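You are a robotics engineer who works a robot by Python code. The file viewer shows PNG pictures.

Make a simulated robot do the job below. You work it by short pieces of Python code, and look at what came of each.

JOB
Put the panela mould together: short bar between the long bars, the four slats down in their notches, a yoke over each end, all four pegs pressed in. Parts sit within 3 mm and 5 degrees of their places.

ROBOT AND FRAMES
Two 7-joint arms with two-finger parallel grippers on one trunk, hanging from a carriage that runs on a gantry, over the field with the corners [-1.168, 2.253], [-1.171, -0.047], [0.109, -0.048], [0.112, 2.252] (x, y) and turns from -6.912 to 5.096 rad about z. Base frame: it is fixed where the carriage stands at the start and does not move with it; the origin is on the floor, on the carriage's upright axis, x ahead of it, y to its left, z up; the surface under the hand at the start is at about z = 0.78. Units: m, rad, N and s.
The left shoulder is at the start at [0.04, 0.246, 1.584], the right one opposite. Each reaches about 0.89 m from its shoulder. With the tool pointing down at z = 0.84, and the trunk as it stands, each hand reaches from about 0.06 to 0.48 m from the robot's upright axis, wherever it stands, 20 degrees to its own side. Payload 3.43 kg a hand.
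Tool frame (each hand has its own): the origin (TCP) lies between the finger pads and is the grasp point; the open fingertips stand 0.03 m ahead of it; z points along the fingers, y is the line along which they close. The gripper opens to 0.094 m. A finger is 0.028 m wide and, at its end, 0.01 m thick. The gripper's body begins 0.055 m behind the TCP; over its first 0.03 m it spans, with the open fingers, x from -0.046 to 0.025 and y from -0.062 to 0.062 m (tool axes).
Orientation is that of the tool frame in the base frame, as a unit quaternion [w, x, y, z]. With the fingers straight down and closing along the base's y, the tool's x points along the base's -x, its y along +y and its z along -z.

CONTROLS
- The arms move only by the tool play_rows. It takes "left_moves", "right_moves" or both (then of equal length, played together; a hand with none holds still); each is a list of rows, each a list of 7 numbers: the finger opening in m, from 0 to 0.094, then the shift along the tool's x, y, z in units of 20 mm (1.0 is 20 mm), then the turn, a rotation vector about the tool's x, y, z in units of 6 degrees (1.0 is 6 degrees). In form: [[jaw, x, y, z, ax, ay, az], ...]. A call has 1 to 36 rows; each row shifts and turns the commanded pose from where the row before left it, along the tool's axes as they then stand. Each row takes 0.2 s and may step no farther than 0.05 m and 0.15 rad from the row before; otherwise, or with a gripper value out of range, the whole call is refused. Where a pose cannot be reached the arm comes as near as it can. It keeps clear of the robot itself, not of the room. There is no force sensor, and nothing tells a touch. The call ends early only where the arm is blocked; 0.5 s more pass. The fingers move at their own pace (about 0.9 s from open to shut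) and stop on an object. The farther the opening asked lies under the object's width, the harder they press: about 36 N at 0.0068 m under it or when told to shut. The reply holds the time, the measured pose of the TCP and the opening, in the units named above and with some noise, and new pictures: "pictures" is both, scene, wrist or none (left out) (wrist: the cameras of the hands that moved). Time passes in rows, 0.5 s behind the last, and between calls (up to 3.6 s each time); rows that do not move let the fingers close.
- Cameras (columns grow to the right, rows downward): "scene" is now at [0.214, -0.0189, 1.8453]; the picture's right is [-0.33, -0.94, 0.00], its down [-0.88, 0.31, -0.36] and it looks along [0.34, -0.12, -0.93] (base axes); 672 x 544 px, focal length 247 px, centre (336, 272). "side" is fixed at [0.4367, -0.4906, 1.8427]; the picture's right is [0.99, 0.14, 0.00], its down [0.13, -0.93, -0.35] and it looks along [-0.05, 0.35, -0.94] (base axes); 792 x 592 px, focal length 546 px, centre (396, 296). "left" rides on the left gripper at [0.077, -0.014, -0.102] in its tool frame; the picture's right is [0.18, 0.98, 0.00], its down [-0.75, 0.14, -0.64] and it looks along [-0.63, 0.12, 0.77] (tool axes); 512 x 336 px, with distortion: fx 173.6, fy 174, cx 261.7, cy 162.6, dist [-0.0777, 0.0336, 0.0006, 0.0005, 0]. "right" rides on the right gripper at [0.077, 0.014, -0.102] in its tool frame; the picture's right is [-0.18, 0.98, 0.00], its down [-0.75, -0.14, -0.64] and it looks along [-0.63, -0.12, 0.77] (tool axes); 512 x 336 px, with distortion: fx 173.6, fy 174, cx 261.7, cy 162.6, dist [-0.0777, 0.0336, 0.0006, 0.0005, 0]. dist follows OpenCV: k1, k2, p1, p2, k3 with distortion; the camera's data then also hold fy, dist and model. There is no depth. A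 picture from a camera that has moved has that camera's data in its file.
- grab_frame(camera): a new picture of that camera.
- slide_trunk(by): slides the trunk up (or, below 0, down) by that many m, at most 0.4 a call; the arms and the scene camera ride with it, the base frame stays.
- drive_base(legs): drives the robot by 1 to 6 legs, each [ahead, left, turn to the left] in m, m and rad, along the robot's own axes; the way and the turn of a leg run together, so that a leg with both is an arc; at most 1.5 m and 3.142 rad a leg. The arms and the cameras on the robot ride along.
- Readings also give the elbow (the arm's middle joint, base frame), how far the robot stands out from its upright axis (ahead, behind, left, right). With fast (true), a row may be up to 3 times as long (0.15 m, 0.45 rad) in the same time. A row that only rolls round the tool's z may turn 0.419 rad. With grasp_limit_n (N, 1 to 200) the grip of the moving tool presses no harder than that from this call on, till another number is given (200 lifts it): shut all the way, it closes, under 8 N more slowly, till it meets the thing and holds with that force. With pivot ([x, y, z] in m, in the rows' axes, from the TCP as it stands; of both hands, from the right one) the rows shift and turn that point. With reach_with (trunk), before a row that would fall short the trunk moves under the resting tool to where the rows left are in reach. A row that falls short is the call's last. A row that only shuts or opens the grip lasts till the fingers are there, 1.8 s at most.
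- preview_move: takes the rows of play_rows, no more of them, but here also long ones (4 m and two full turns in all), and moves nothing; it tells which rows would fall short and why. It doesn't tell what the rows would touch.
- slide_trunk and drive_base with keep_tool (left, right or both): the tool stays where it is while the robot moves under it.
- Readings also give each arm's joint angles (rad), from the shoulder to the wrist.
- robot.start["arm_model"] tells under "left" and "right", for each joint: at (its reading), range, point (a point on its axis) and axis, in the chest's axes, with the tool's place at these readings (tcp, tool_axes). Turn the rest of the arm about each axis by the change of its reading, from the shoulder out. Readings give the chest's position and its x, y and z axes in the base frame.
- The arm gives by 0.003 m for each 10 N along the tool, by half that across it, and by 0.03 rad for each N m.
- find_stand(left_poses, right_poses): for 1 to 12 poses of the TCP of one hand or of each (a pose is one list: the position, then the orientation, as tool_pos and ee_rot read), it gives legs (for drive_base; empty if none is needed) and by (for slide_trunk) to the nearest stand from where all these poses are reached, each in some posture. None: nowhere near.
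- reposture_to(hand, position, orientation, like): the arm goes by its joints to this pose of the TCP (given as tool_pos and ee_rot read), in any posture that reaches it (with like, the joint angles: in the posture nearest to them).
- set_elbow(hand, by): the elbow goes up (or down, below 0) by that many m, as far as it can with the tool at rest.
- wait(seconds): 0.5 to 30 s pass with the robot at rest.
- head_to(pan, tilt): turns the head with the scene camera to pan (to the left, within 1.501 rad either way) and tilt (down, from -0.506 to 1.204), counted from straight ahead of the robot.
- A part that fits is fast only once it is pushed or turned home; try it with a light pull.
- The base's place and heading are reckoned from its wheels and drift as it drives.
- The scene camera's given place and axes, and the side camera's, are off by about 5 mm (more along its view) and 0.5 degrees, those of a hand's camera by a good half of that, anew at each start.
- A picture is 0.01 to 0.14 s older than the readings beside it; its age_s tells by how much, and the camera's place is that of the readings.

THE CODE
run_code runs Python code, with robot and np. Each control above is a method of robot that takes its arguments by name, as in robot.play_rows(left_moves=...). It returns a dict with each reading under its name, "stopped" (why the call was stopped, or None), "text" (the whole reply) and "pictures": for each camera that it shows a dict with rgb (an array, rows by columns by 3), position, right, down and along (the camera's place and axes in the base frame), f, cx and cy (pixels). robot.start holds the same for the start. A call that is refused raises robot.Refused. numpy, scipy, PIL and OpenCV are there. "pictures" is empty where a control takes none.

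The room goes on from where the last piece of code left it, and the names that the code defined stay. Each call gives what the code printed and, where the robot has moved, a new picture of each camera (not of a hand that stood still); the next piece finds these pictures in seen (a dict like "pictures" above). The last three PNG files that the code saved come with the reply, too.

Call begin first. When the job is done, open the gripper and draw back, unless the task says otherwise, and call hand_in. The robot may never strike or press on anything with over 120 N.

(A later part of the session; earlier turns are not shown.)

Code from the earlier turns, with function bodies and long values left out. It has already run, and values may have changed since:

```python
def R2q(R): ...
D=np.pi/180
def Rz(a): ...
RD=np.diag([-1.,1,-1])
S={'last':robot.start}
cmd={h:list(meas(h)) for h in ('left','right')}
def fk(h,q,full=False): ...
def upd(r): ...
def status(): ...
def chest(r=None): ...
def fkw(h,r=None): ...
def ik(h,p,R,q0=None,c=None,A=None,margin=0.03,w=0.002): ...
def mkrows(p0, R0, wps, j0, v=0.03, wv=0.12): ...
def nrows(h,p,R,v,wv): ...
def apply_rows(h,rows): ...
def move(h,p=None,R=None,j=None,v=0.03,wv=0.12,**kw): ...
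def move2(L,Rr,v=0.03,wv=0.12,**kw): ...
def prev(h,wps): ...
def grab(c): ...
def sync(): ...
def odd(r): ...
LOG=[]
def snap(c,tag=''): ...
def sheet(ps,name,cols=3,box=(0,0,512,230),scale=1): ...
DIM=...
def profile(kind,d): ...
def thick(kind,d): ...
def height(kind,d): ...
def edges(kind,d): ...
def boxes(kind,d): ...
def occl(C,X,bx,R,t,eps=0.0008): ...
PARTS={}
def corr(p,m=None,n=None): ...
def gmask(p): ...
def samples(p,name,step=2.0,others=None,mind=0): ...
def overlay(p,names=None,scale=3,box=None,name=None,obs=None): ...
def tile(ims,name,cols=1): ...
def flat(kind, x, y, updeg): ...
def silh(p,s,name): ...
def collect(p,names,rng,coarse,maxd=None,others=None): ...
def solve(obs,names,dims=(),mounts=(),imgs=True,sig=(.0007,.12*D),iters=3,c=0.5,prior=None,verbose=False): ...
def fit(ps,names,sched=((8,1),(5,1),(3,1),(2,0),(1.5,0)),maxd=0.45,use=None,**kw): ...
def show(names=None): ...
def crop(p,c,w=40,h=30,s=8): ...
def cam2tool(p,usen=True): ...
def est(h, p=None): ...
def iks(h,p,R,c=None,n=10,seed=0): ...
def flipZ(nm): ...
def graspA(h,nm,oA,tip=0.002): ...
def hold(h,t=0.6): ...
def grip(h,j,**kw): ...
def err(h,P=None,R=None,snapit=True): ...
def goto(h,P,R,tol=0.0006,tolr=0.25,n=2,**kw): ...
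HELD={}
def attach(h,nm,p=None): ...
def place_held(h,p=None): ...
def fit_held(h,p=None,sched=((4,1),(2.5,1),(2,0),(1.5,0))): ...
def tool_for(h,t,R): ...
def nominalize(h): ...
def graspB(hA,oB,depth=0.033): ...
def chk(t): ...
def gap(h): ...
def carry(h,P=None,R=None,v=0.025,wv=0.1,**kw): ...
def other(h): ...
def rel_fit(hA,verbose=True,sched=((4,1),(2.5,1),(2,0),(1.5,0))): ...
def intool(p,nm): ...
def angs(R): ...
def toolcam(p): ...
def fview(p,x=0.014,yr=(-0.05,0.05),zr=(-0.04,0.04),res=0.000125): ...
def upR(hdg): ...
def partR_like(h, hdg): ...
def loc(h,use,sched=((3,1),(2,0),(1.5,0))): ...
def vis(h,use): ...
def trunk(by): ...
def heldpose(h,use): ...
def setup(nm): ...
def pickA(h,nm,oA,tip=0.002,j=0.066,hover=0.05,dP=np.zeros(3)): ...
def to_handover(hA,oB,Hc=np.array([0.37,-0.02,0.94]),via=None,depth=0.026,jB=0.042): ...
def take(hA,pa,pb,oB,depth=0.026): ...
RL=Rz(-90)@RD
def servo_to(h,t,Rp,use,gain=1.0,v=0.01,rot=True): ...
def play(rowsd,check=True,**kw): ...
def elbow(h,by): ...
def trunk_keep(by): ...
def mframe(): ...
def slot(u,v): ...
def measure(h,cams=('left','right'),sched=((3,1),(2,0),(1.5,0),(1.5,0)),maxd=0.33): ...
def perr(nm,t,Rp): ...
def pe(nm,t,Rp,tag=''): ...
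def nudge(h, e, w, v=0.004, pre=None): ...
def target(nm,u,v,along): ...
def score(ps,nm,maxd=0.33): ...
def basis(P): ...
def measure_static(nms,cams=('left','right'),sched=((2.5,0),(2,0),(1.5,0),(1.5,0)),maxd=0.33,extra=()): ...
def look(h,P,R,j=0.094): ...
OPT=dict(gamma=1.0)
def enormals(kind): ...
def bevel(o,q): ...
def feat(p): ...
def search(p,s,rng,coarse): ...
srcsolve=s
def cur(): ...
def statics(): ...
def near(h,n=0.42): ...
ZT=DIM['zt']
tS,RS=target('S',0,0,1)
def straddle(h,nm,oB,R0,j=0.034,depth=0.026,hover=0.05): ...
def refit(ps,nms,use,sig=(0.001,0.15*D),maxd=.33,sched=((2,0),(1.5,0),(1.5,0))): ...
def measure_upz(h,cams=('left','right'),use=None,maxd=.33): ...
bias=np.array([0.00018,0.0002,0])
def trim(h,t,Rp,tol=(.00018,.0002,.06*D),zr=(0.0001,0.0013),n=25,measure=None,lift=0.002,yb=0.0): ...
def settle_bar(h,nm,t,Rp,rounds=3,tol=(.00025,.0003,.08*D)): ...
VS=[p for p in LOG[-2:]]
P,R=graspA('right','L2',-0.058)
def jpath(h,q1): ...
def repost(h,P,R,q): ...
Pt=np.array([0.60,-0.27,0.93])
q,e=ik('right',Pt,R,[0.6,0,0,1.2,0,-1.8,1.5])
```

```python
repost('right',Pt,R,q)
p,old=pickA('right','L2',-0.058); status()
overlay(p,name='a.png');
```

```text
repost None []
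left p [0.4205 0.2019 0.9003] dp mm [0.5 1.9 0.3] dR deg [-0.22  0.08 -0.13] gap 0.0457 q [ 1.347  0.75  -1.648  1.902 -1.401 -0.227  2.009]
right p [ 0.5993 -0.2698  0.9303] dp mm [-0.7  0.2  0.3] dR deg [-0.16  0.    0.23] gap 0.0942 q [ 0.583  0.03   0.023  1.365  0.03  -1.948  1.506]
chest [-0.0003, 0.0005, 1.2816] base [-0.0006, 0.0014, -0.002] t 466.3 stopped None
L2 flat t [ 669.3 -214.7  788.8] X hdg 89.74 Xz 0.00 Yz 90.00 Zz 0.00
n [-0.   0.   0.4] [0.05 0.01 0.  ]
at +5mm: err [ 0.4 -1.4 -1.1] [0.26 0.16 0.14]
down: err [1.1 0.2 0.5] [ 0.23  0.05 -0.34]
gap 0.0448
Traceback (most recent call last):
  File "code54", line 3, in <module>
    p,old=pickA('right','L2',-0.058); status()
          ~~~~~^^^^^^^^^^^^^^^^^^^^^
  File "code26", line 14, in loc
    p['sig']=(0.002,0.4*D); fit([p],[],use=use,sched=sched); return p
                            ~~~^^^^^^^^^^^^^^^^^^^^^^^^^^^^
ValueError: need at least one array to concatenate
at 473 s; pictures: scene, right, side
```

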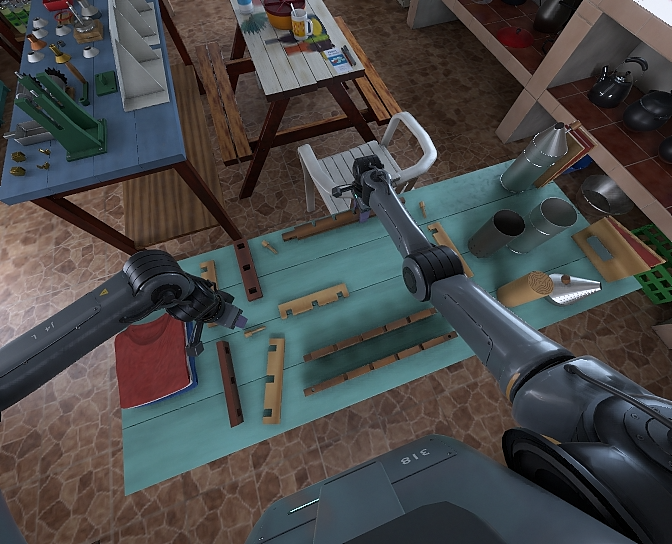

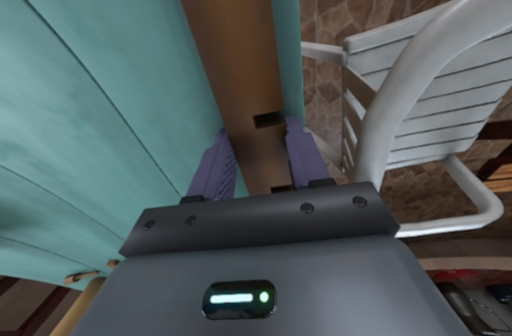

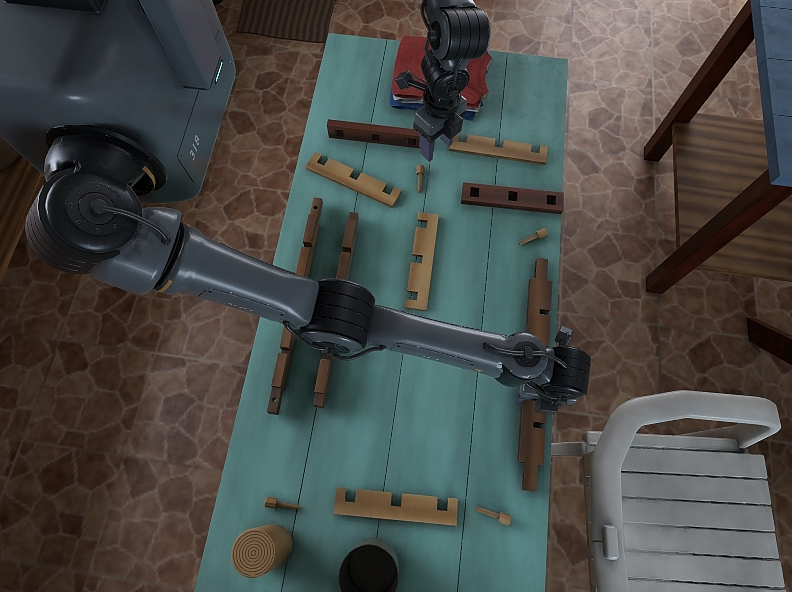

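```python
srcsolve=srcsolve.replace("    idx={};n=0\n","    if not obs: return 0,0\n    idx={};n=0\n"); exec(srcsolve)
h='right'; nm='L2'; p=snap(h); fit([p],[nm],sched=((3,1),(2,0),(1.5,0)),imgs=False)
t,Rr=intool(p,nm); HELD[h]=dict(nm=nm,t=t,R=Rr); PARTS[nm]['mode']='free'; print('in tool',np.round(t*1e3,1),angs(Rr))
carry(h,cmd[h][0]+[0,0,0.012],v=0.004); hold(h,.4); fit_held(h)
carry(h,cmd[h][0]+[-0.02,0,0.03],v=0.01); fit_held(h)
carry(h,[0.52,-0.25,0.88],v=0.02); trunk_keep(0.12)
carry(h,[0.47,-0.22,0.90],v=0.02); trunk_keep(0.10); status()
carry(h,[0.45,-0.2,0.90],RD); status()
elbow('right',0.09)
```

```text
in tool [58.2 -0.6 23. ] [ 0.31 -0.03 -0.42]
held L2 (147, np.float64(0.09652380719597138)) t [58.  -0.7 23.9] change [-0.2 -0.1  0.8] rot change [ 0.24 -0.49 -0.  ]
held L2 (153, np.float64(0.08077713023231084)) t [58.  -0.6 23.6] change [ 0.1  0.  -0.3] rot change [-0.09  0.15 -0.  ]
trunk [-0.0007, -0.0003, 1.4006] None []
trunk [-0.0002, -0.001, 1.5011] None []
left p [0.4199 0.2008 0.899 ] dp mm [-0.1  0.8 -1. ] dR deg [-0.07  0.15 -0.13] gap 0.0457 q [ 1.012  0.552 -1.824  1.363 -0.927 -0.346  1.628]
right p [ 0.4693 -0.2215  0.8995] dp mm [-0.7 -1.5 -0.5] dR deg [-0.2   0.21 -0.12] gap 0.0448 q [ 0.138 -0.007 -0.066  1.293  0.019 -1.431  1.625]
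chest [-0.0002, -0.001, 1.5011] base [-0.0006, 0.0014, -0.002] t 483.8 stopped None
left p [0.4197 0.2012 0.9012] dp mm [-0.3  1.2  1.2] dR deg [-0.22  0.08  0.01] gap 0.0457 q [ 1.012  0.552 -1.824  1.363 -0.927 -0.346  1.63 ]
right p [ 0.4514 -0.2007  0.8981] dp mm [ 1.4 -0.7 -1.9] dR deg [ 0.11  0.34 -0.23] gap 0.0448 q [ 0.148  0.093 -0.11   1.295 -0.688 -1.398  0.777]
chest [0.0, -0.0009, 1.5011] base [-0.0006, 0.0014, -0.002] t 487.4 stopped None
right elbow [0.2401, -0.381, 1.2636] [ 0.656  0.489 -1.112  1.176 -1.141 -0.67   1.918] []
at 489 s; pictures: scene, right, side
```

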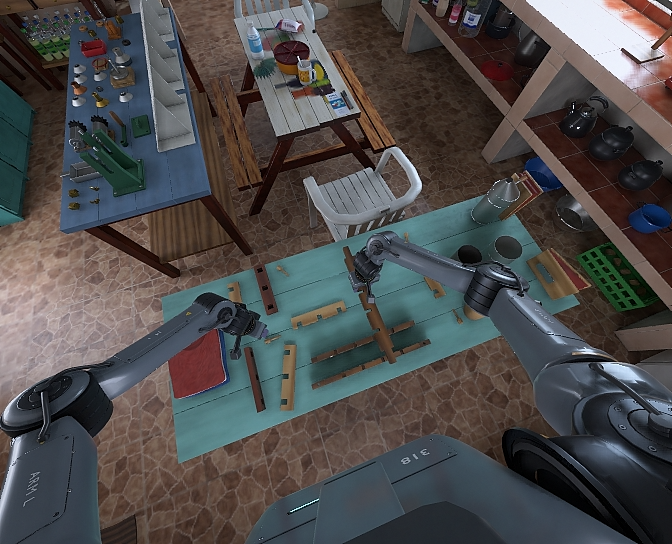

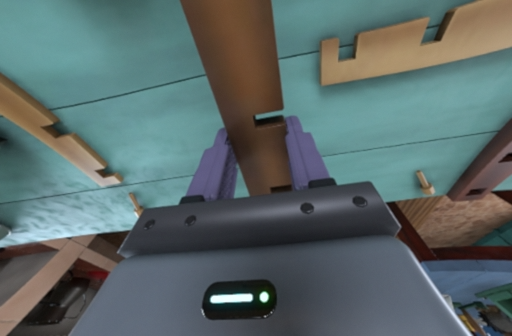

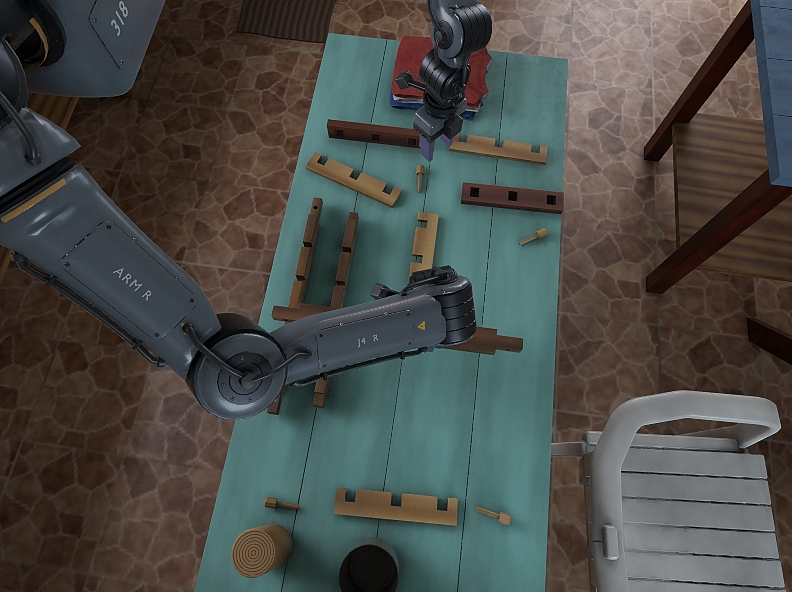

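```python
move('left',[0.36,0.18,0.99],Rz(-15)@RD)
pa,pb=to_handover('right',0.0)
tile([overlay(pb,['L2']),overlay(pa,['L2'])],'a.png')
t,Rr=intool(pb,'L2'); assert np.abs(angs(Rr)).max()<2 and abs(t[1])<0.004
pa,pb=take('right',pa,pb,0.0)
move('right',[0.38,-0.33,1.0],Rz(20)@RD)
nominalize('left'); carry('left',[0.35,-0.02,0.93],Rz(-20)@RD)
carry('left',[0.35,-0.06,0.92],RL)
move('right',[0.33,-0.36,0.94],Rz(90)@RD,j=0.094)
trunk_keep(-0.11)
tL,RL2=target('L2',DIM['sP'],0,1); print(tL)
print(prev('left',[([tL[0],tL[1],0.88],RL),([tL[0],tL[1],0.825],RL)])); status()
```

```text
two-view (373, np.float64(0.1618278601178761)) n [0.  0.5 0.1] [-0.  -0.5 -0.1]
right [58.2 -0.5 23.2] [-0.91 -0.03 -0.29]
left [-0.3 -1.2 86. ] [-0.91 -0.22 -0.04]
B before [ 0.9  0.8 29.1] [-0.1   0.02 -0.22]
gaps A,B 0.0448 0.0175
B closed [ 0.5 -0.3 26.1] [-0.5  -0.11 -0.13]
trunk [-0.0001, 0.0005, 1.3925] None []
[ 0.3483 -0.1454  0.8025]
every row is in reach
left p [ 0.3499 -0.0588  0.9206] dp mm [-0.1  1.2  0.6] dR deg [-0.08  0.08 -0.  ] gap 0.0175 q [ 1.276 -0.021 -1.901  1.524 -1.23  -0.279  1.546]
right p [ 0.3295 -0.3605  0.9399] dp mm [-0.5 -0.5 -0.1] dR deg [ 0.08  0.24 -0.08] gap 0.0941 q [ 0.702  1.227 -1.185  2.    -1.265 -0.419  0.654]
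chest [-0.0001, 0.0005, 1.3925] base [-0.0006, 0.0014, -0.002] t 514.6 stopped None
at 515 s; pictures: scene, right, left, side, a.png
```

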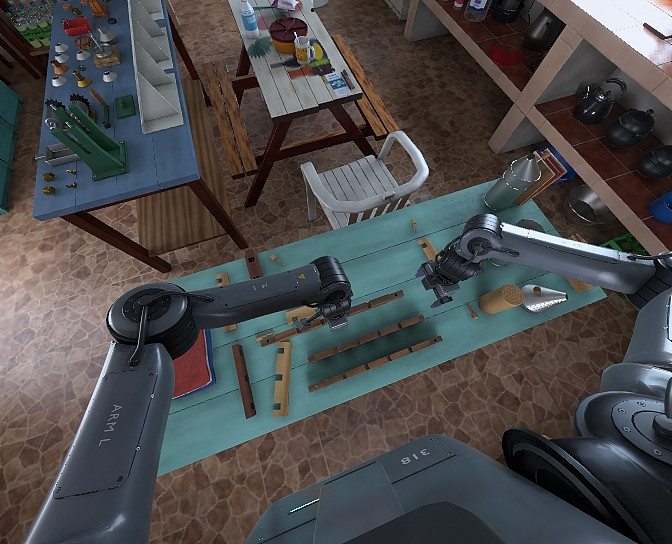

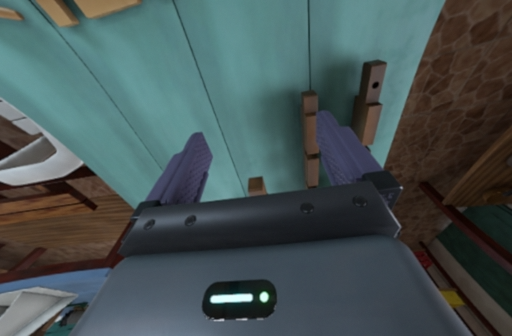

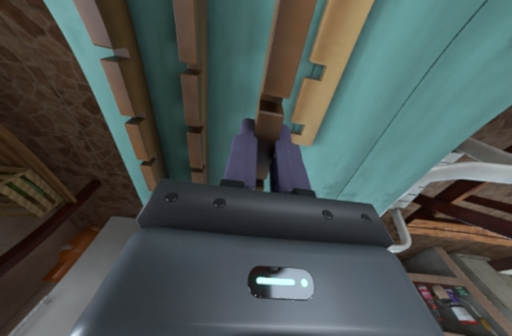

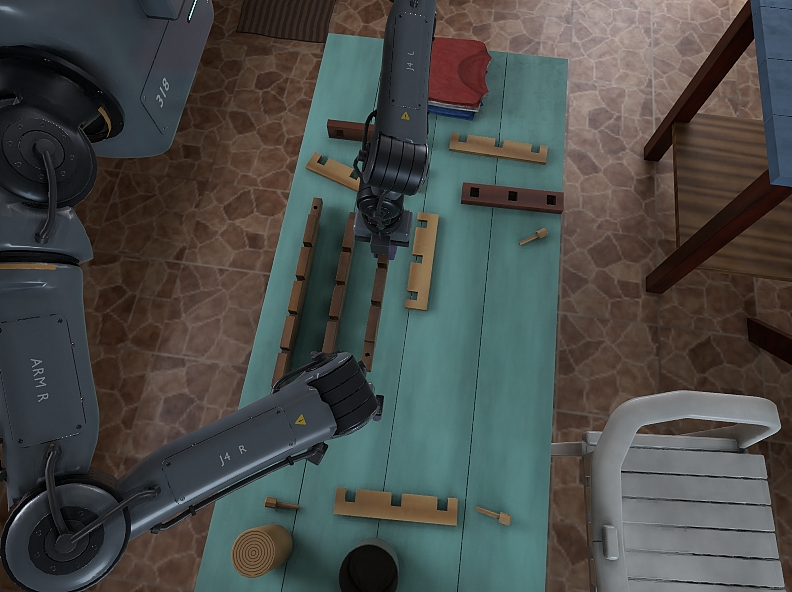

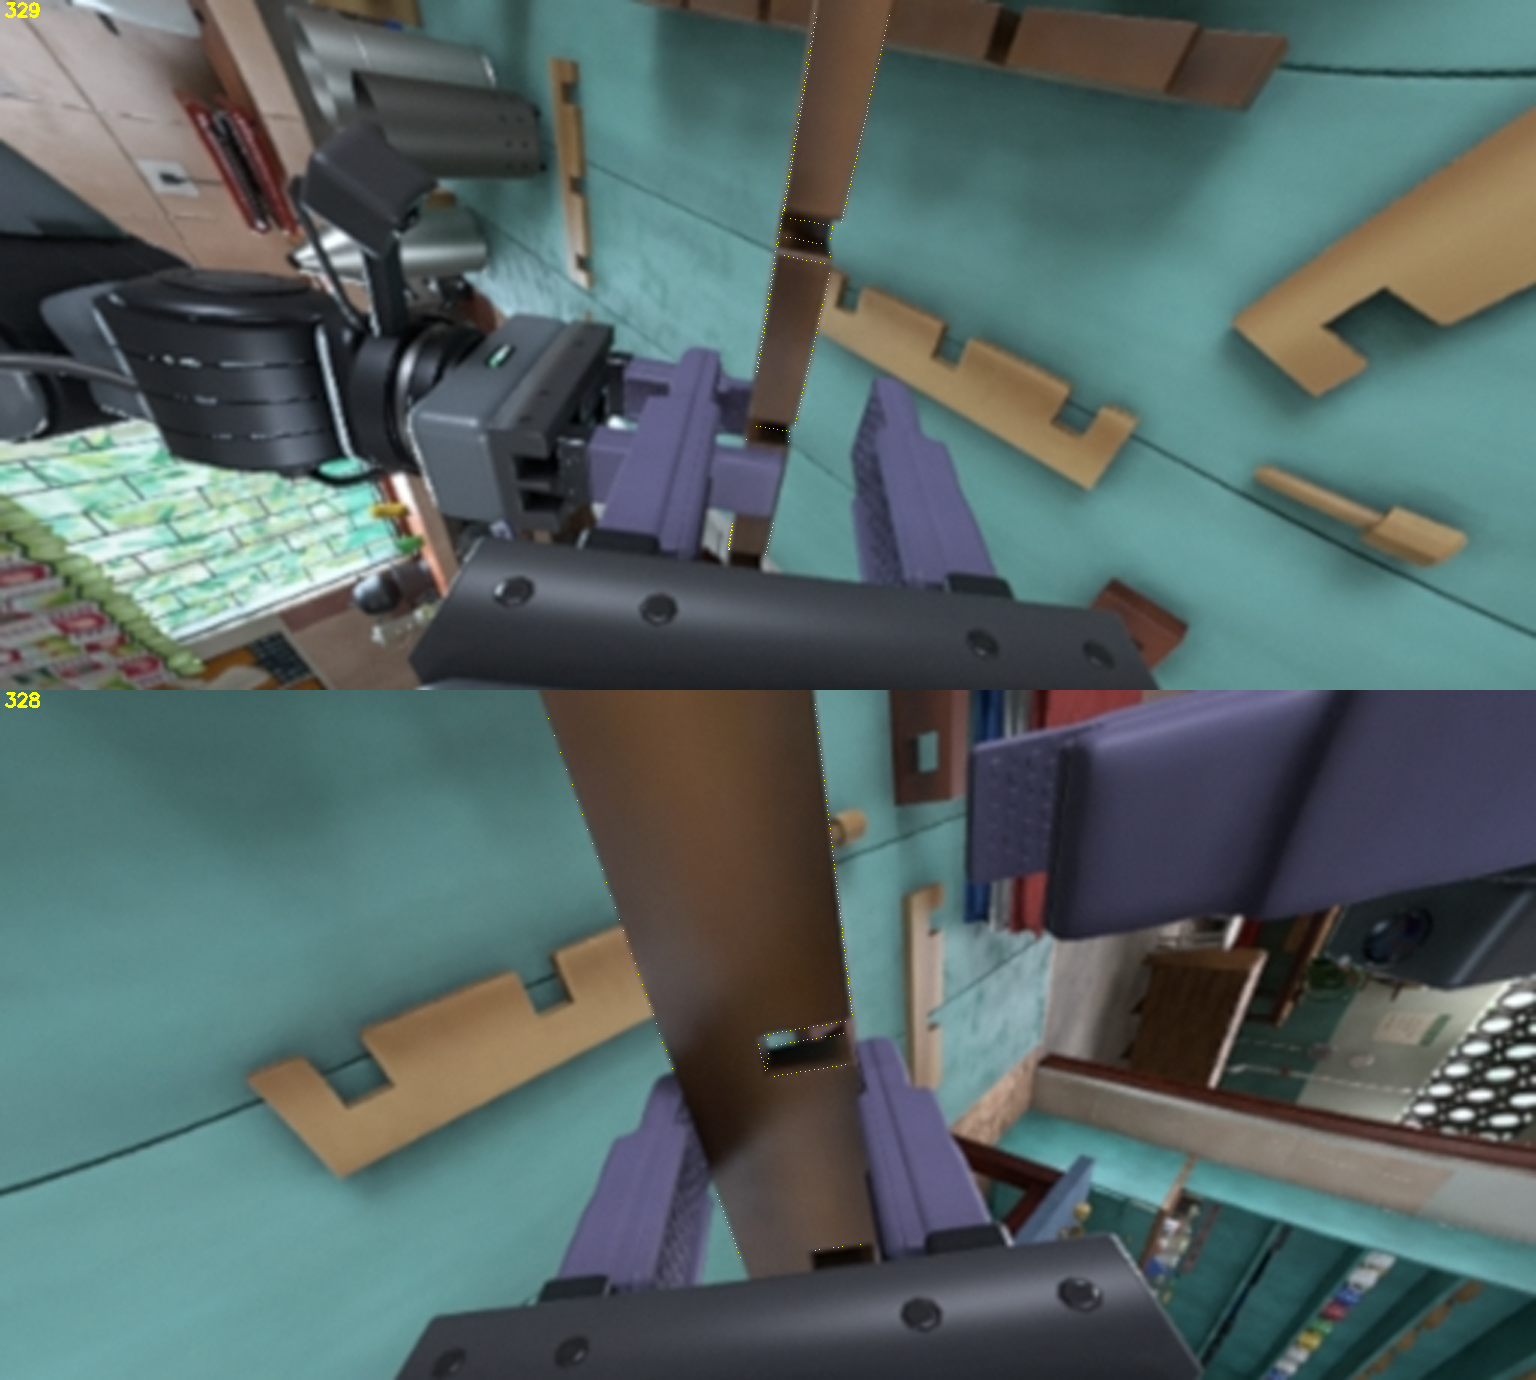

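```python
carry('left',[tL[0],tL[1],0.88],RL); hold('left',.4)
use=statics(); p=heldpose('left',use); tL,RL2=target('L2',DIM['sP'],0,1)
servo_to('left',tL+[0,0,0.012],RL2,use); pe('L2',tL,RL2)
look('right',[0.305,-0.32,0.88],Rz(90)@RD)
servo_to('left',tL+[0,0,0.002],RL2,use,v=0.004); e,w=pe('L2',tL,RL2)
nudge('left',e*[1,1,1],np.zeros(3),v=0.002)
grip('left',0.03); del HELD['left']; setup('L2'); hold('left',.4)
ps_=measure_static(['L2'],sched=((3,1),(2.5,0),(2,0),(1.5,0))); refit(ps_,['L2'],statics()); pe('L2',tL,RL2); print(intool(ps_[0],'L2')[0]*1e3)
tile([overlay(p) for p in ps_],'a.png')
```

```text
L2 err mm [ 0.5  -0.65 12.64] deg [ 0.16 -0.    0.28]
 L2 err mm [0.14 0.05 2.49] deg [-0.09  0.13 -0.22]
 L2 err mm [ 0.36 -1.25  0.  ] deg [ 0.    0.   -0.23]
[-0.3175  0.0172 26.0179]
at 524 s; pictures: scene, right, left, side, a.png
```

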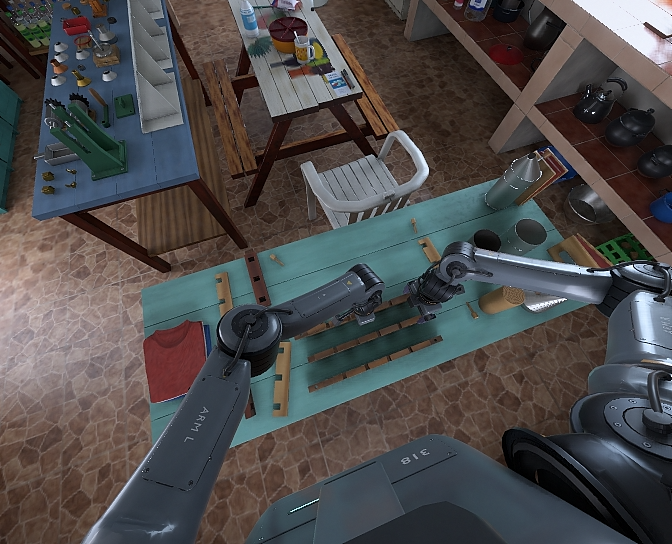

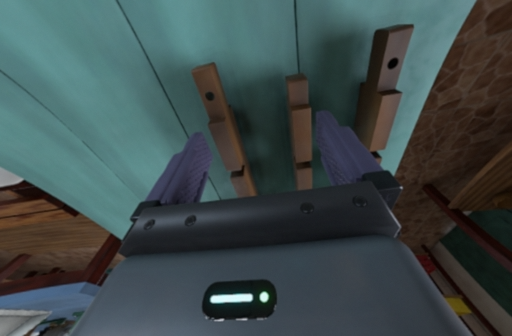

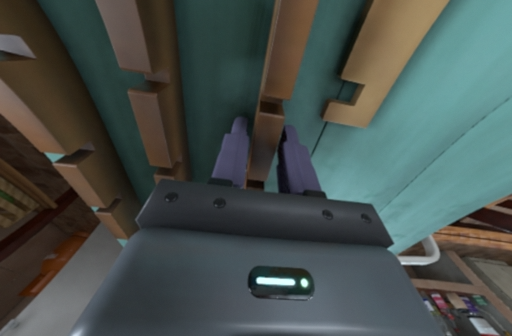

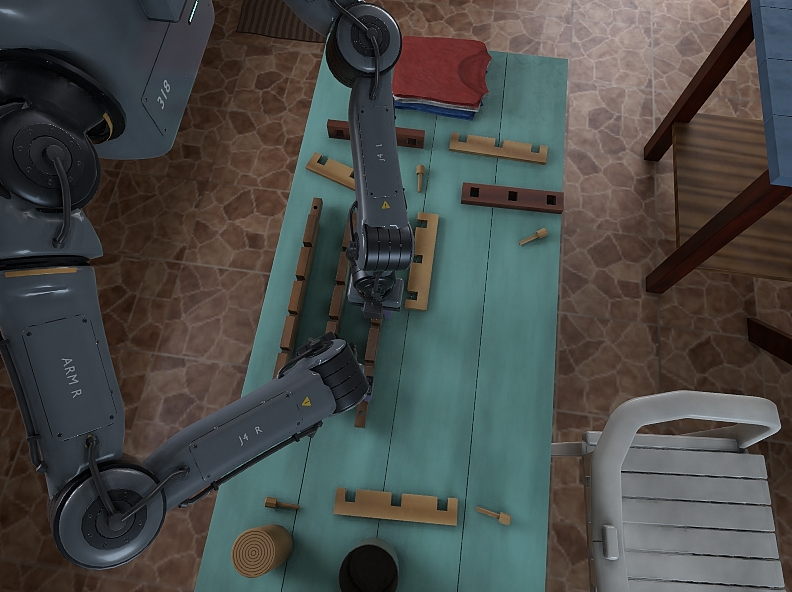

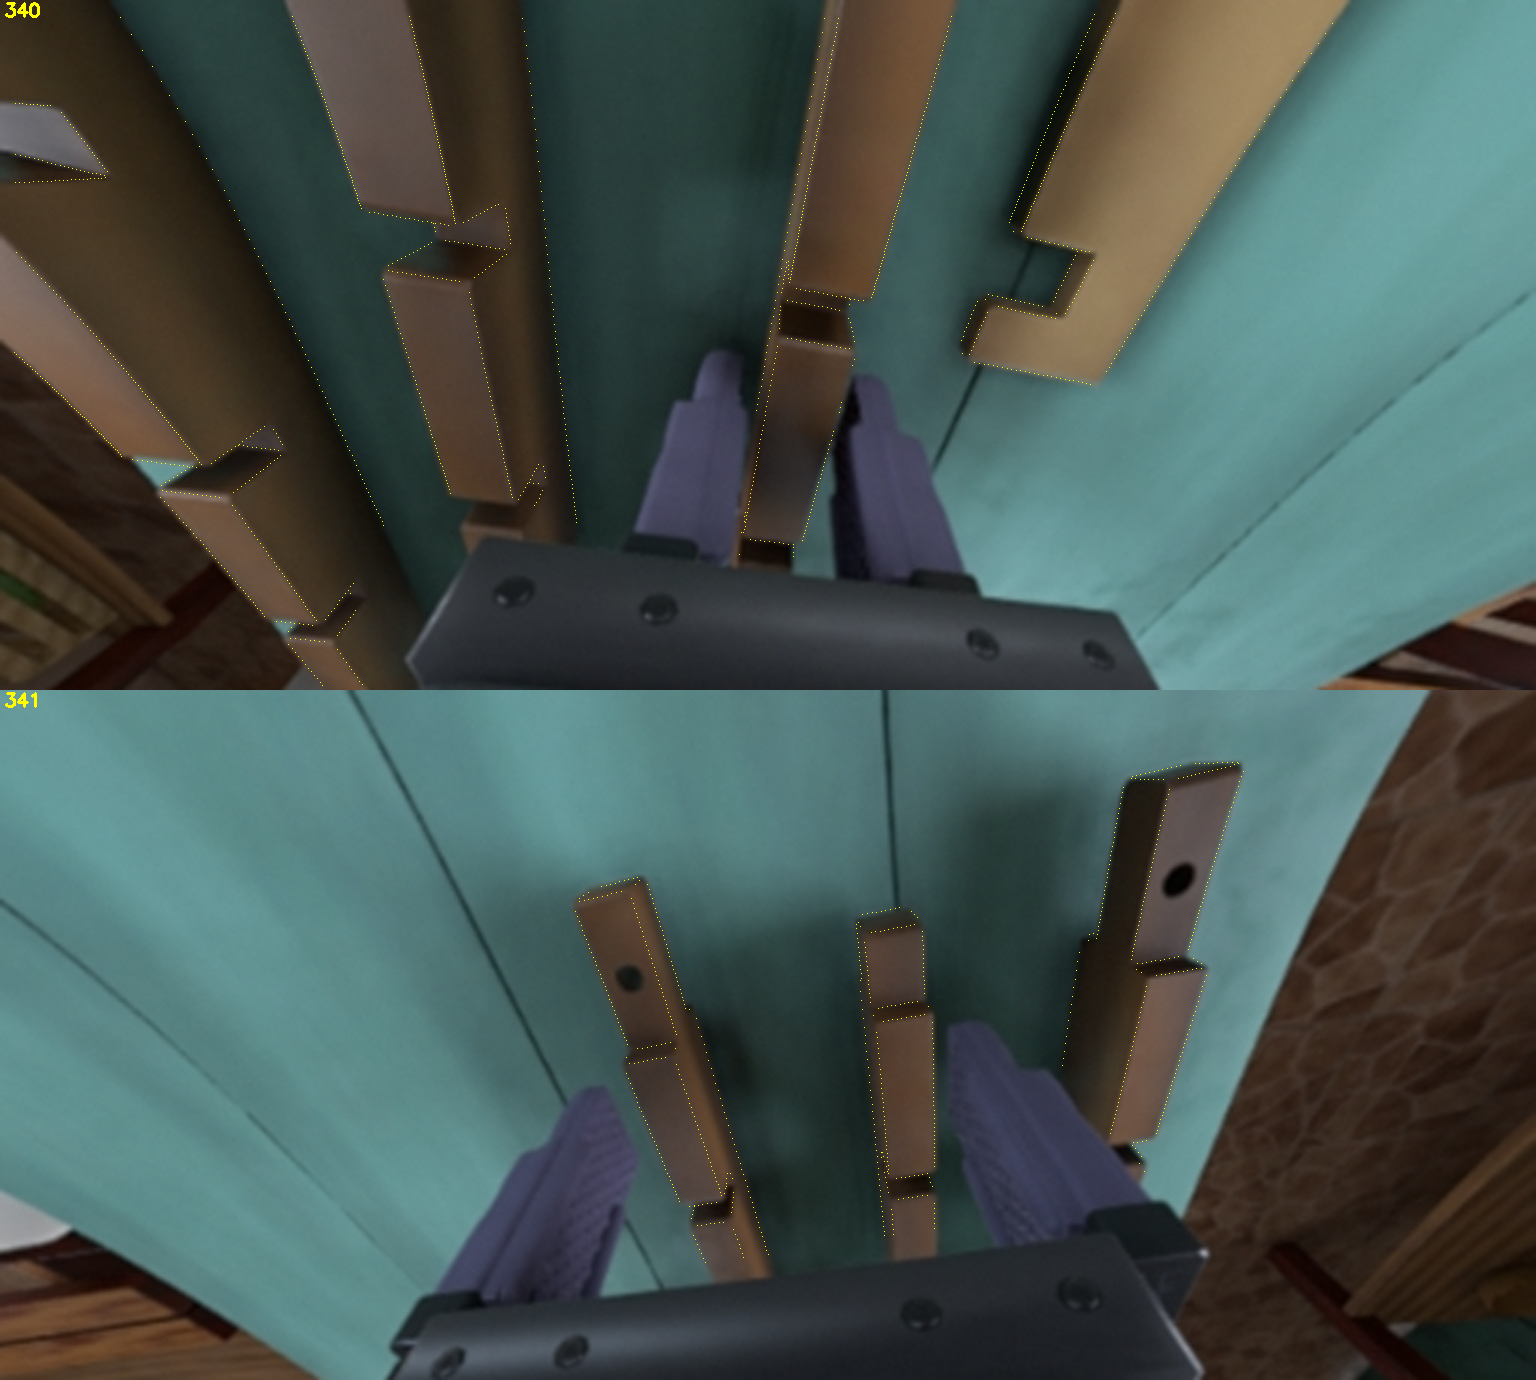

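```python
ok=settle_bar('left','L2',tL+bias*.5,Rz(-0.03)@RL2); print(ok)
if ok:
    V3=[p for p in LOG[-2:]]
    move('left',cmd['left'][0]+[0,0,0.06],v=0.012)
    for P_,R_ in (([0.305,-0.12,0.89],RL),([0.305,-0.03,0.885],RL),([0.305,0.03,0.88],RL),([0.265,0.03,0.91],RL),([0.26,0.02,0.93],Rz(-25)@RD)): V3.append(look('left',P_,R_))
    move('left',[0.36,0.17,0.92],Rz(-40)@RD)
    for P_,R_ in (([0.265,-0.32,0.91],Rz(90)@RD),([0.305,-0.22,0.885],Rz(90)@RD),([0.265,-0.14,0.91],Rz(90)@RD),([0.27,-0.16,0.92],Rz(25)@RD),([0.32,-0.25,0.89],Rz(10)@RD)): V3.append(look('right',P_,R_))
    fit(V3,[],use=statics(),sched=((3,1),(2,0)),maxd=.33)
    for use in (['L1','S','L2'],statics()):
        refit(V3,['L1','S','L2'],use,sig=(.0007,.12*D))
        for nm,u in (('S',0),('L2',DIM['sP'])): pe(nm,*target(nm,u,0,1),str(len(use)))
    show(['L1','S','L2']); sheet(V3,'a.png')
```

```text
(0.08 -1.44 0.05|-0.13 c-0.00) (0.39 0.64 0.08|0.32 c-0.35) (-0.11 0.01 0.71|-0.15 c-0.22) (0.35 0.11 0.36|-0.16 c-0.13) (0.63 -0.24 0.17|0.02 c-0.18) (0.08 -0.11 0.86|0.04 c-0.02) ok
released L2 err mm [-0.08  0.2   0.  ] deg [0. 0. 0.]
True
3 S err mm [-0.47 -0.09  0.  ] deg [ 0.    0.   -0.03]
3 L2 err mm [-0.12 -0.27  0.  ] deg [ 0.    0.   -0.06]
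9 S err mm [-0.51 -0.05  0.  ] deg [ 0.    0.   -0.01]
9 L2 err mm [-0.27 -0.21  0.  ] deg [ 0.    0.   -0.03]
L1 up t [ 182.5 -145.9  802.5] X hdg 90.20 Xz 0.00 Yz 0.00 Zz 90.00
S up t [ 264.9 -145.7  802.5] X hdg 90.19 Xz 0.00 Yz 0.00 Zz 90.00
L2 up t [ 348.1 -145.5  802.5] X hdg 90.18 Xz 0.00 Yz 0.00 Zz 90.00
at 557 s; pictures: scene, right, left, side, a.png
```

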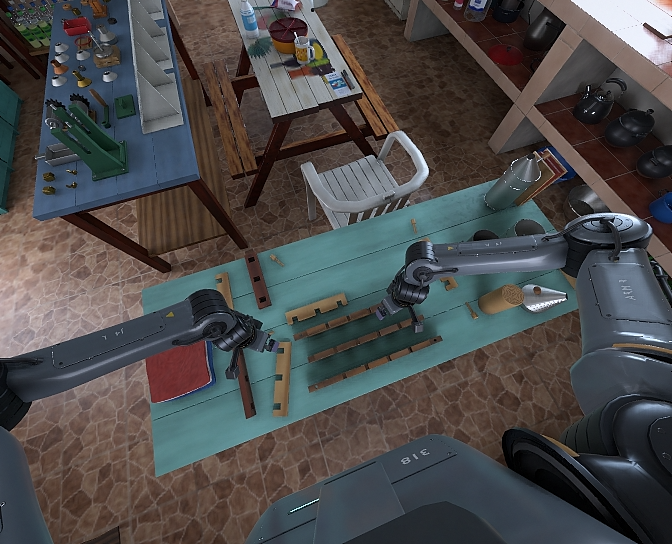

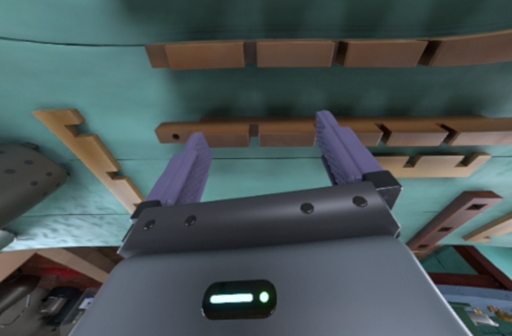

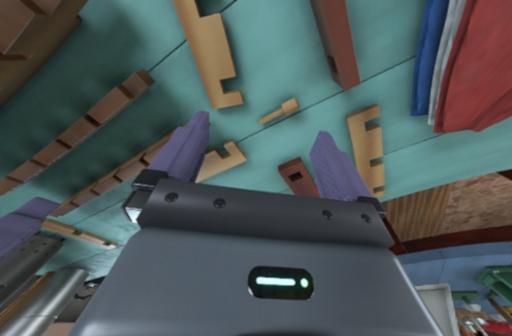

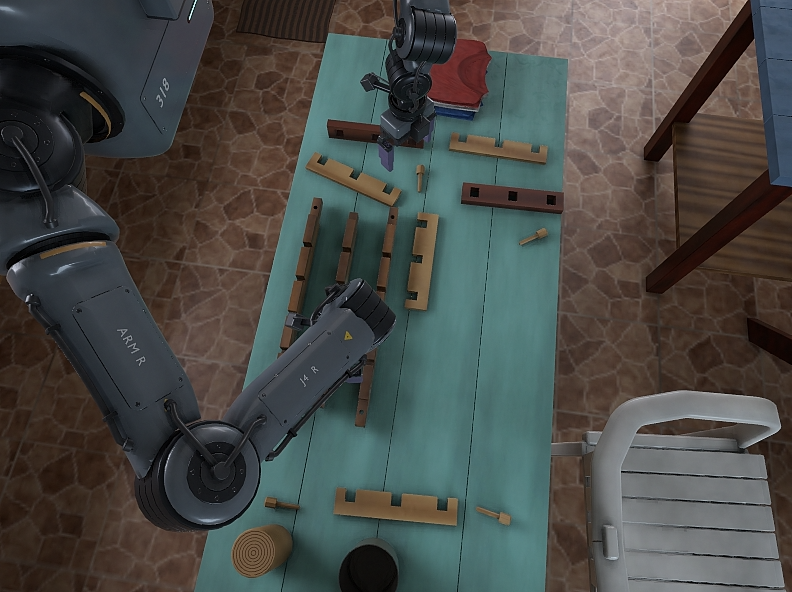

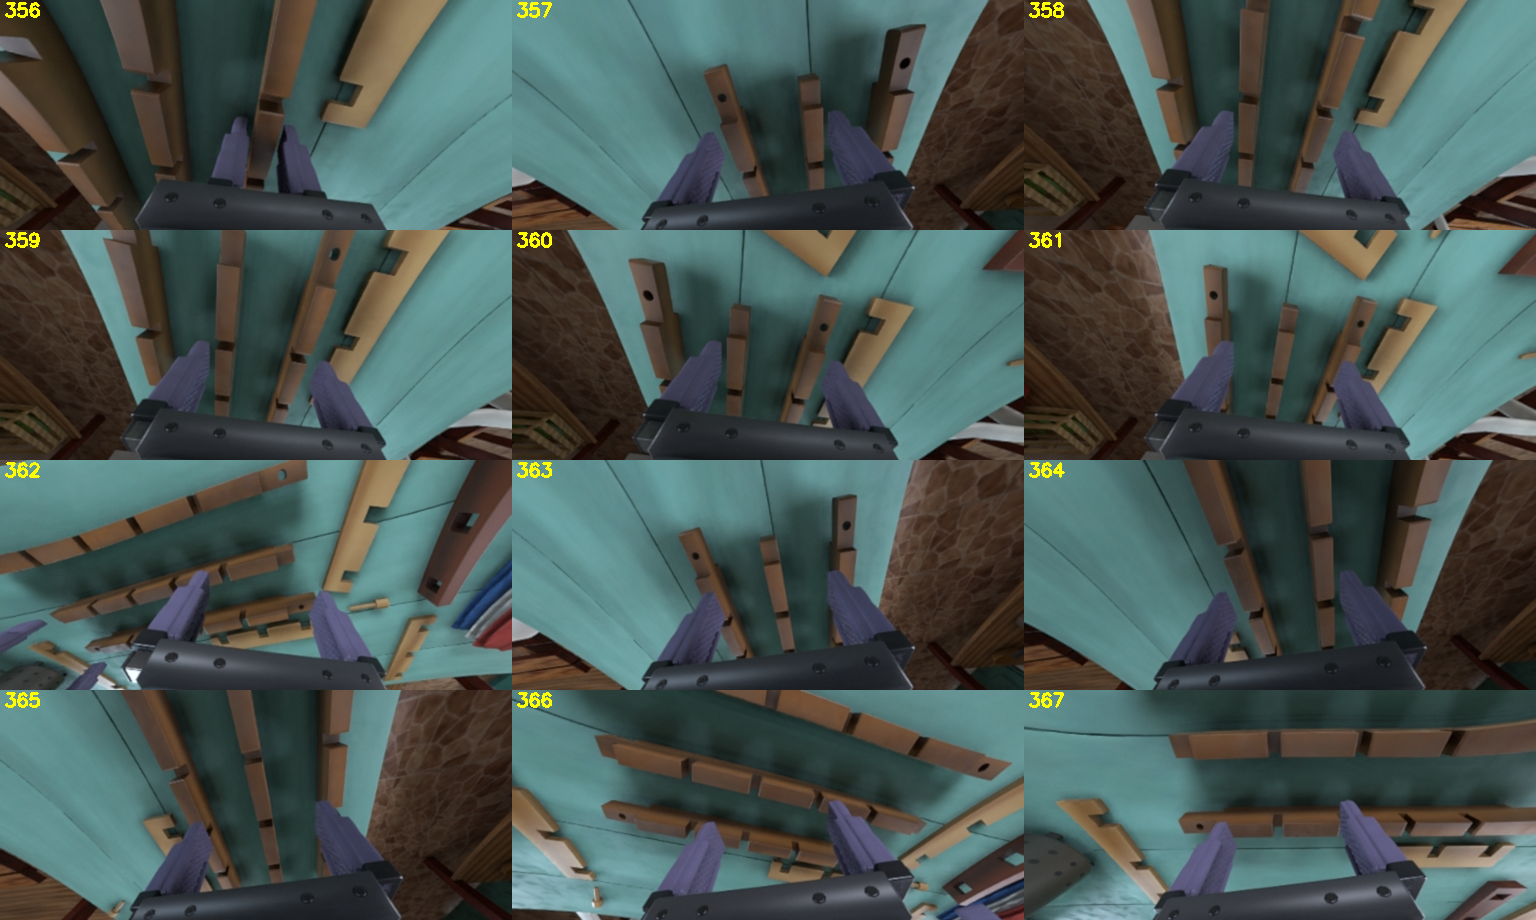

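```python
_collect=collect
def collect(p,names,rng,coarse,maxd=None,others=None):
    out=_collect(p,names,rng,coarse,maxd,others)
    if OPT.get('nobottom') and not coarse:
        for o in out:
            P=PARTS[o['nm']]; A,B=edges(P['k'],DIM); za=(A@P['R'].T+P['t'])[o['ei'],2]; zb=(B@P['R'].T+P['t'])[o['ei'],2]
            o['w']=o['w']*np.where(np.maximum(za,zb)<ZT+0.003,0.03,1)
    return out
for nb in (0,1):
  for G in (1.2,1.7,2.2):
    OPT['nobottom']=nb; OPT['gamma']=G
    res=refit(V3,['L1','S','L2'],statics(),sig=(.0007,.12*D),sched=((1.5,0),(1.5,0)))
    print(nb,G,res,[ (np.round(perr(nm,*target(nm,u,0,1))[0][:2]*1e3,2),round(perr(nm,*target(nm,u,0,1))[1][2]/D,2)) for nm,u in (('S',0),('L2',DIM['sP']))])
OPT['gamma']=1.7; refit(V3,['L1','S','L2'],statics(),sig=(.0007,.12*D),sched=((1.5,0),(1.5,0))); show(cur())
```

```text
0 1.2 (11331, np.float64(0.20125651357511576)) [(array([-0.56, -0.03]), np.float64(-0.03)), (array([-0.32, -0.17]), np.float64(-0.05))]
0 1.7 (11193, np.float64(0.19280817075219944)) [(array([-0.51, -0.05]), np.float64(-0.01)), (array([-0.27, -0.21]), np.float64(-0.03))]
0 2.2 (11042, np.float64(0.20138770047998644)) [(array([-0.47, -0.05]), np.float64(0.0)), (array([-0.21, -0.22]), np.float64(0.0))]
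1 1.2 (11332, np.float64(0.20103665341789806)) [(array([-0.56, -0.05]), np.float64(-0.01)), (array([-0.35, -0.23]), np.float64(-0.06))]
1 1.7 (11188, np.float64(0.19264045296933868)) [(array([-0.51, -0.07]), np.float64(-0.0)), (array([-0.29, -0.26]), np.float64(-0.04))]
1 2.2 (11023, np.float64(0.20412525655771213)) [(array([-0.47, -0.06]), np.float64(0.01)), (array([-0.21, -0.27]), np.float64(-0.02))]
L1 up t [ 182.4 -145.8  802.5] X hdg 90.21 Xz 0.00 Yz 0.00 Zz 90.00
L2 up t [ 348.  -145.5  802.5] X hdg 90.17 Xz 0.00 Yz 0.00 Zz 90.00
S up t [ 264.8 -145.6  802.5] X hdg 90.21 Xz 0.00 Yz 0.00 Zz 90.00
s1 flat t [421.2 -17.7 784.8] X hdg 90.18 Xz 0.00 Yz 90.00 Zz 0.00
s2 flat t [244.  155.7 784.8] X hdg -18.93 Xz 0.00 Yz 90.00 Zz 0.00
s3 flat t [557.8 282.  784.8] X hdg -2.09 Xz 0.00 Yz 90.00 Zz 0.00
s4 flat t [ 434.1 -503.7  784.8] X hdg 2.98 Xz 0.00 Yz 90.00 Zz 0.00
y1 up t [278.8 269.7 802.4] X hdg -179.72 Xz 0.00 Yz 0.00 Zz 90.00
y2 flat t [597.4 155.1 788.6] X hdg -178.73 Xz 0.00 Yz 90.00 Zz 0.00
at 557 s; pictures: none, as the robot has not moved
```

```python
OPT['nobottom']=0
move('right',[0.38,-0.28,0.96],Rz(20)@RD,j=0.045)
trunk_keep(0.08)
move('left',[0.30,0.15,0.90],Rz(-19)@RD,j=0.066)
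p,old=pickA('left','s2',-0.0415,tip=0.0008,hover=0.055); status()
overlay(p,name='a.png');
```

```text
trunk [0.0015, 0.0007, 1.4712] None []
s2 flat t [243.4 155.7 784.8] X hdg -18.92 Xz 0.00 Yz 90.00 Zz 0.00
n [-0.9 -0.5 -0.3] [ 0.14 -0.15  0.13]
at +5mm: err [0.4 0.1 0.6] [-0.04 -0.01  0.35]
down: err [-1.6  0.1 -0.6] [-0.04 -0.06  0.35]
gap 0.0439
in tool [41.  -0.2 25.3] [-0.05  0.08 -0.  ]
held s2 (191, np.float64(0.09599886828297036)) t [41.1 -0.2 25.1] change [ 0.1 -0.  -0.2] rot change [ 0.46 -0.17  0.05]
left p [0.2825 0.1436 0.8209] dp mm [-0.2  1.2  0.6] dR deg [-0.14  0.01  0.08] gap 0.0439 q [ 0.969  0.433 -2.136  1.555 -0.716 -0.525  2.285]
right p [ 0.382  -0.2808  0.9587] dp mm [ 2.  -0.8 -1.3] dR deg [ 0.11  0.02 -0.19] gap 0.0455 q [ 1.161  0.895 -1.843  1.773 -1.025 -0.361  2.037]
chest [-0.0001, -0.001, 1.4721] base [-0.0006, 0.0014, -0.002] t 569.0 stopped None
at 569 s; pictures: scene, right, left, side, a.png
```

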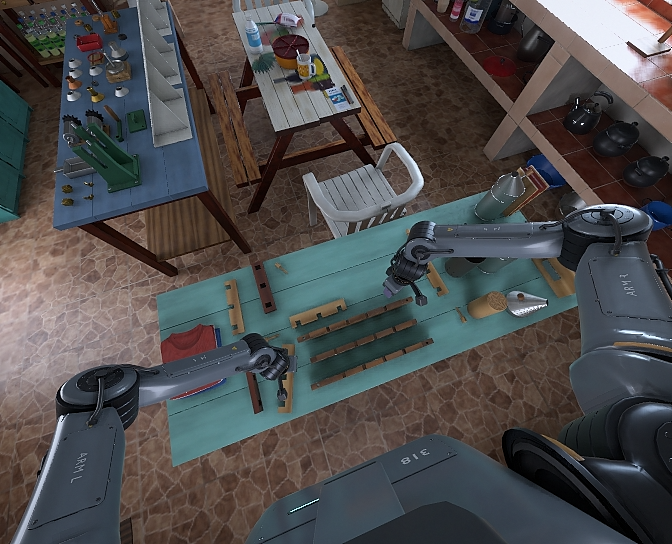

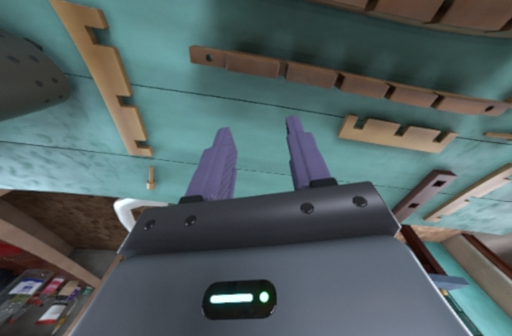

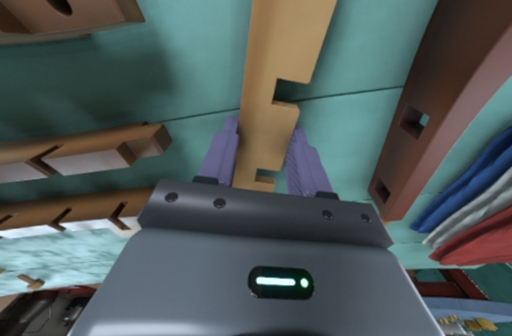

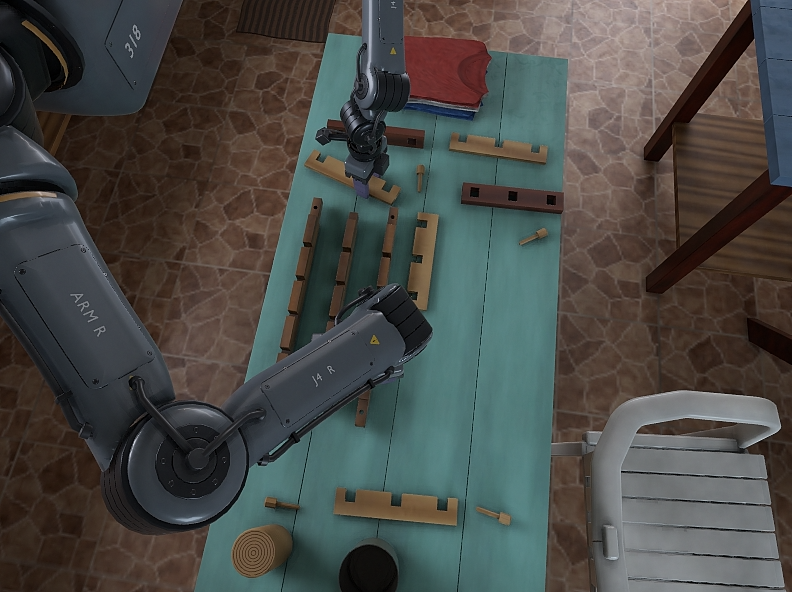

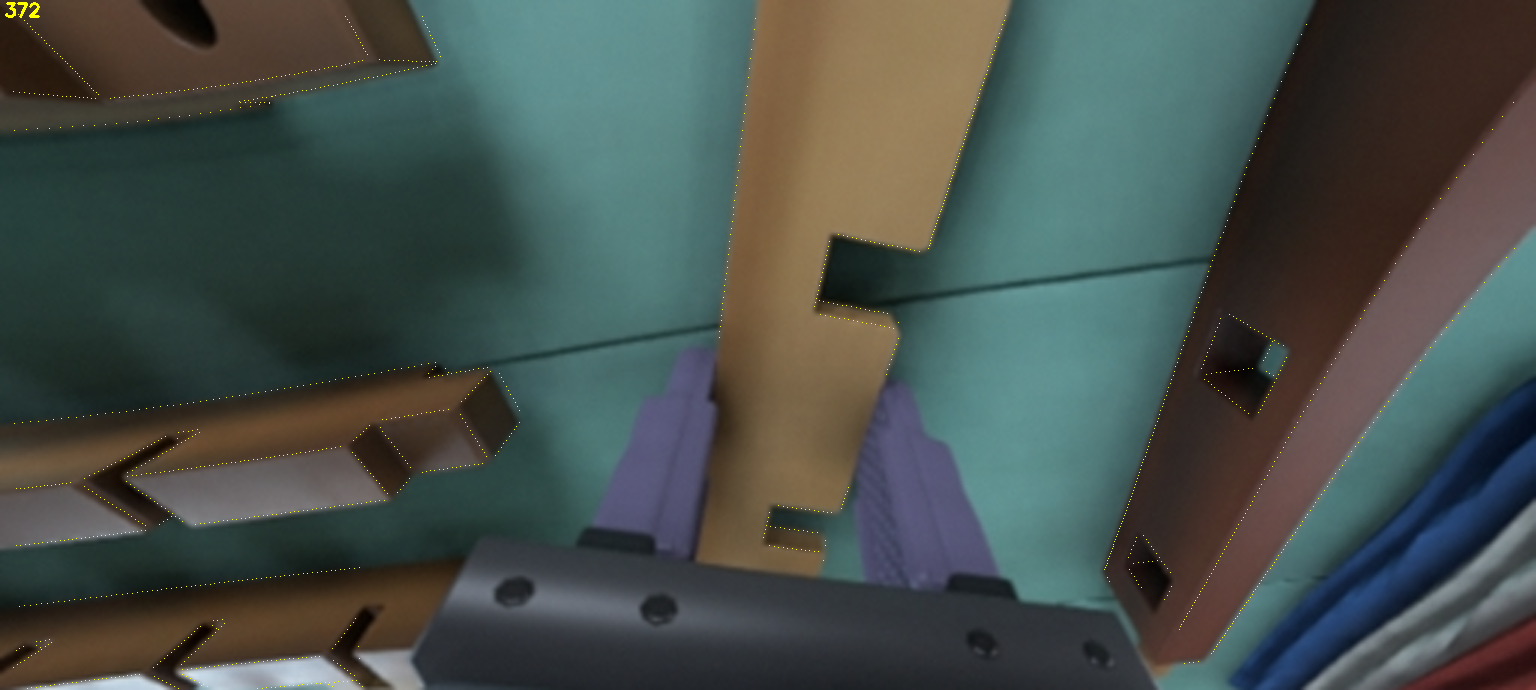

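```python
carry('left',cmd['left'][0]+[0,0.01,0.09],v=0.015)
HS=np.array([0.39,0.13,0.93])
pa,pb=to_handover('left',0.0415,Hc=HS,jB=0.036)
tile([overlay(pb,['s2']),overlay(pa,['s2'])],'a.png')
t,Rr=intool(pb,'s2'); assert np.abs(angs(Rr)).max()<2.5 and abs(t[1])<0.004
pa,pb=take('left',pa,pb,0.0415); status()
```

```text
two-view (350, np.float64(0.17334112889646475)) n [ 0.  -0.   0.2] [-0.   0.  -0.2]
left [40.9 -0.1 25.8] [-0.95 -0.2  -0.04]
right [-38.    1.9  85.3] [-0.7  -0.04 -0.4 ]
B before [-43.2   0.9  26. ] [-0.74 -0.23  0.17]
gaps A,B 0.0439 0.0094
B closed [-42.    0.3  27.6] [-0.4   0.33 -0.1 ]
left p [0.4303 0.192  0.9905] dp mm [-0.8  1.7  0.5] dR deg [-0.18 -0.34  0.39] gap 0.0698 q [ 1.098  0.948 -1.826  1.599 -0.483  0.37   2.185]
right p [0.3492 0.1102 0.9506] dp mm [ 3.8 -1.9 -1.4] dR deg [-0.15  0.28 -0.05] gap 0.0094 q [ 0.796  0.354 -1.639  1.538 -0.473 -0.194  2.304]
chest [0.0001, -0.0, 1.4725] base [-0.0006, 0.0014, -0.002] t 583.3 stopped None
at 583 s; pictures: scene, right, left, side, a.png
```

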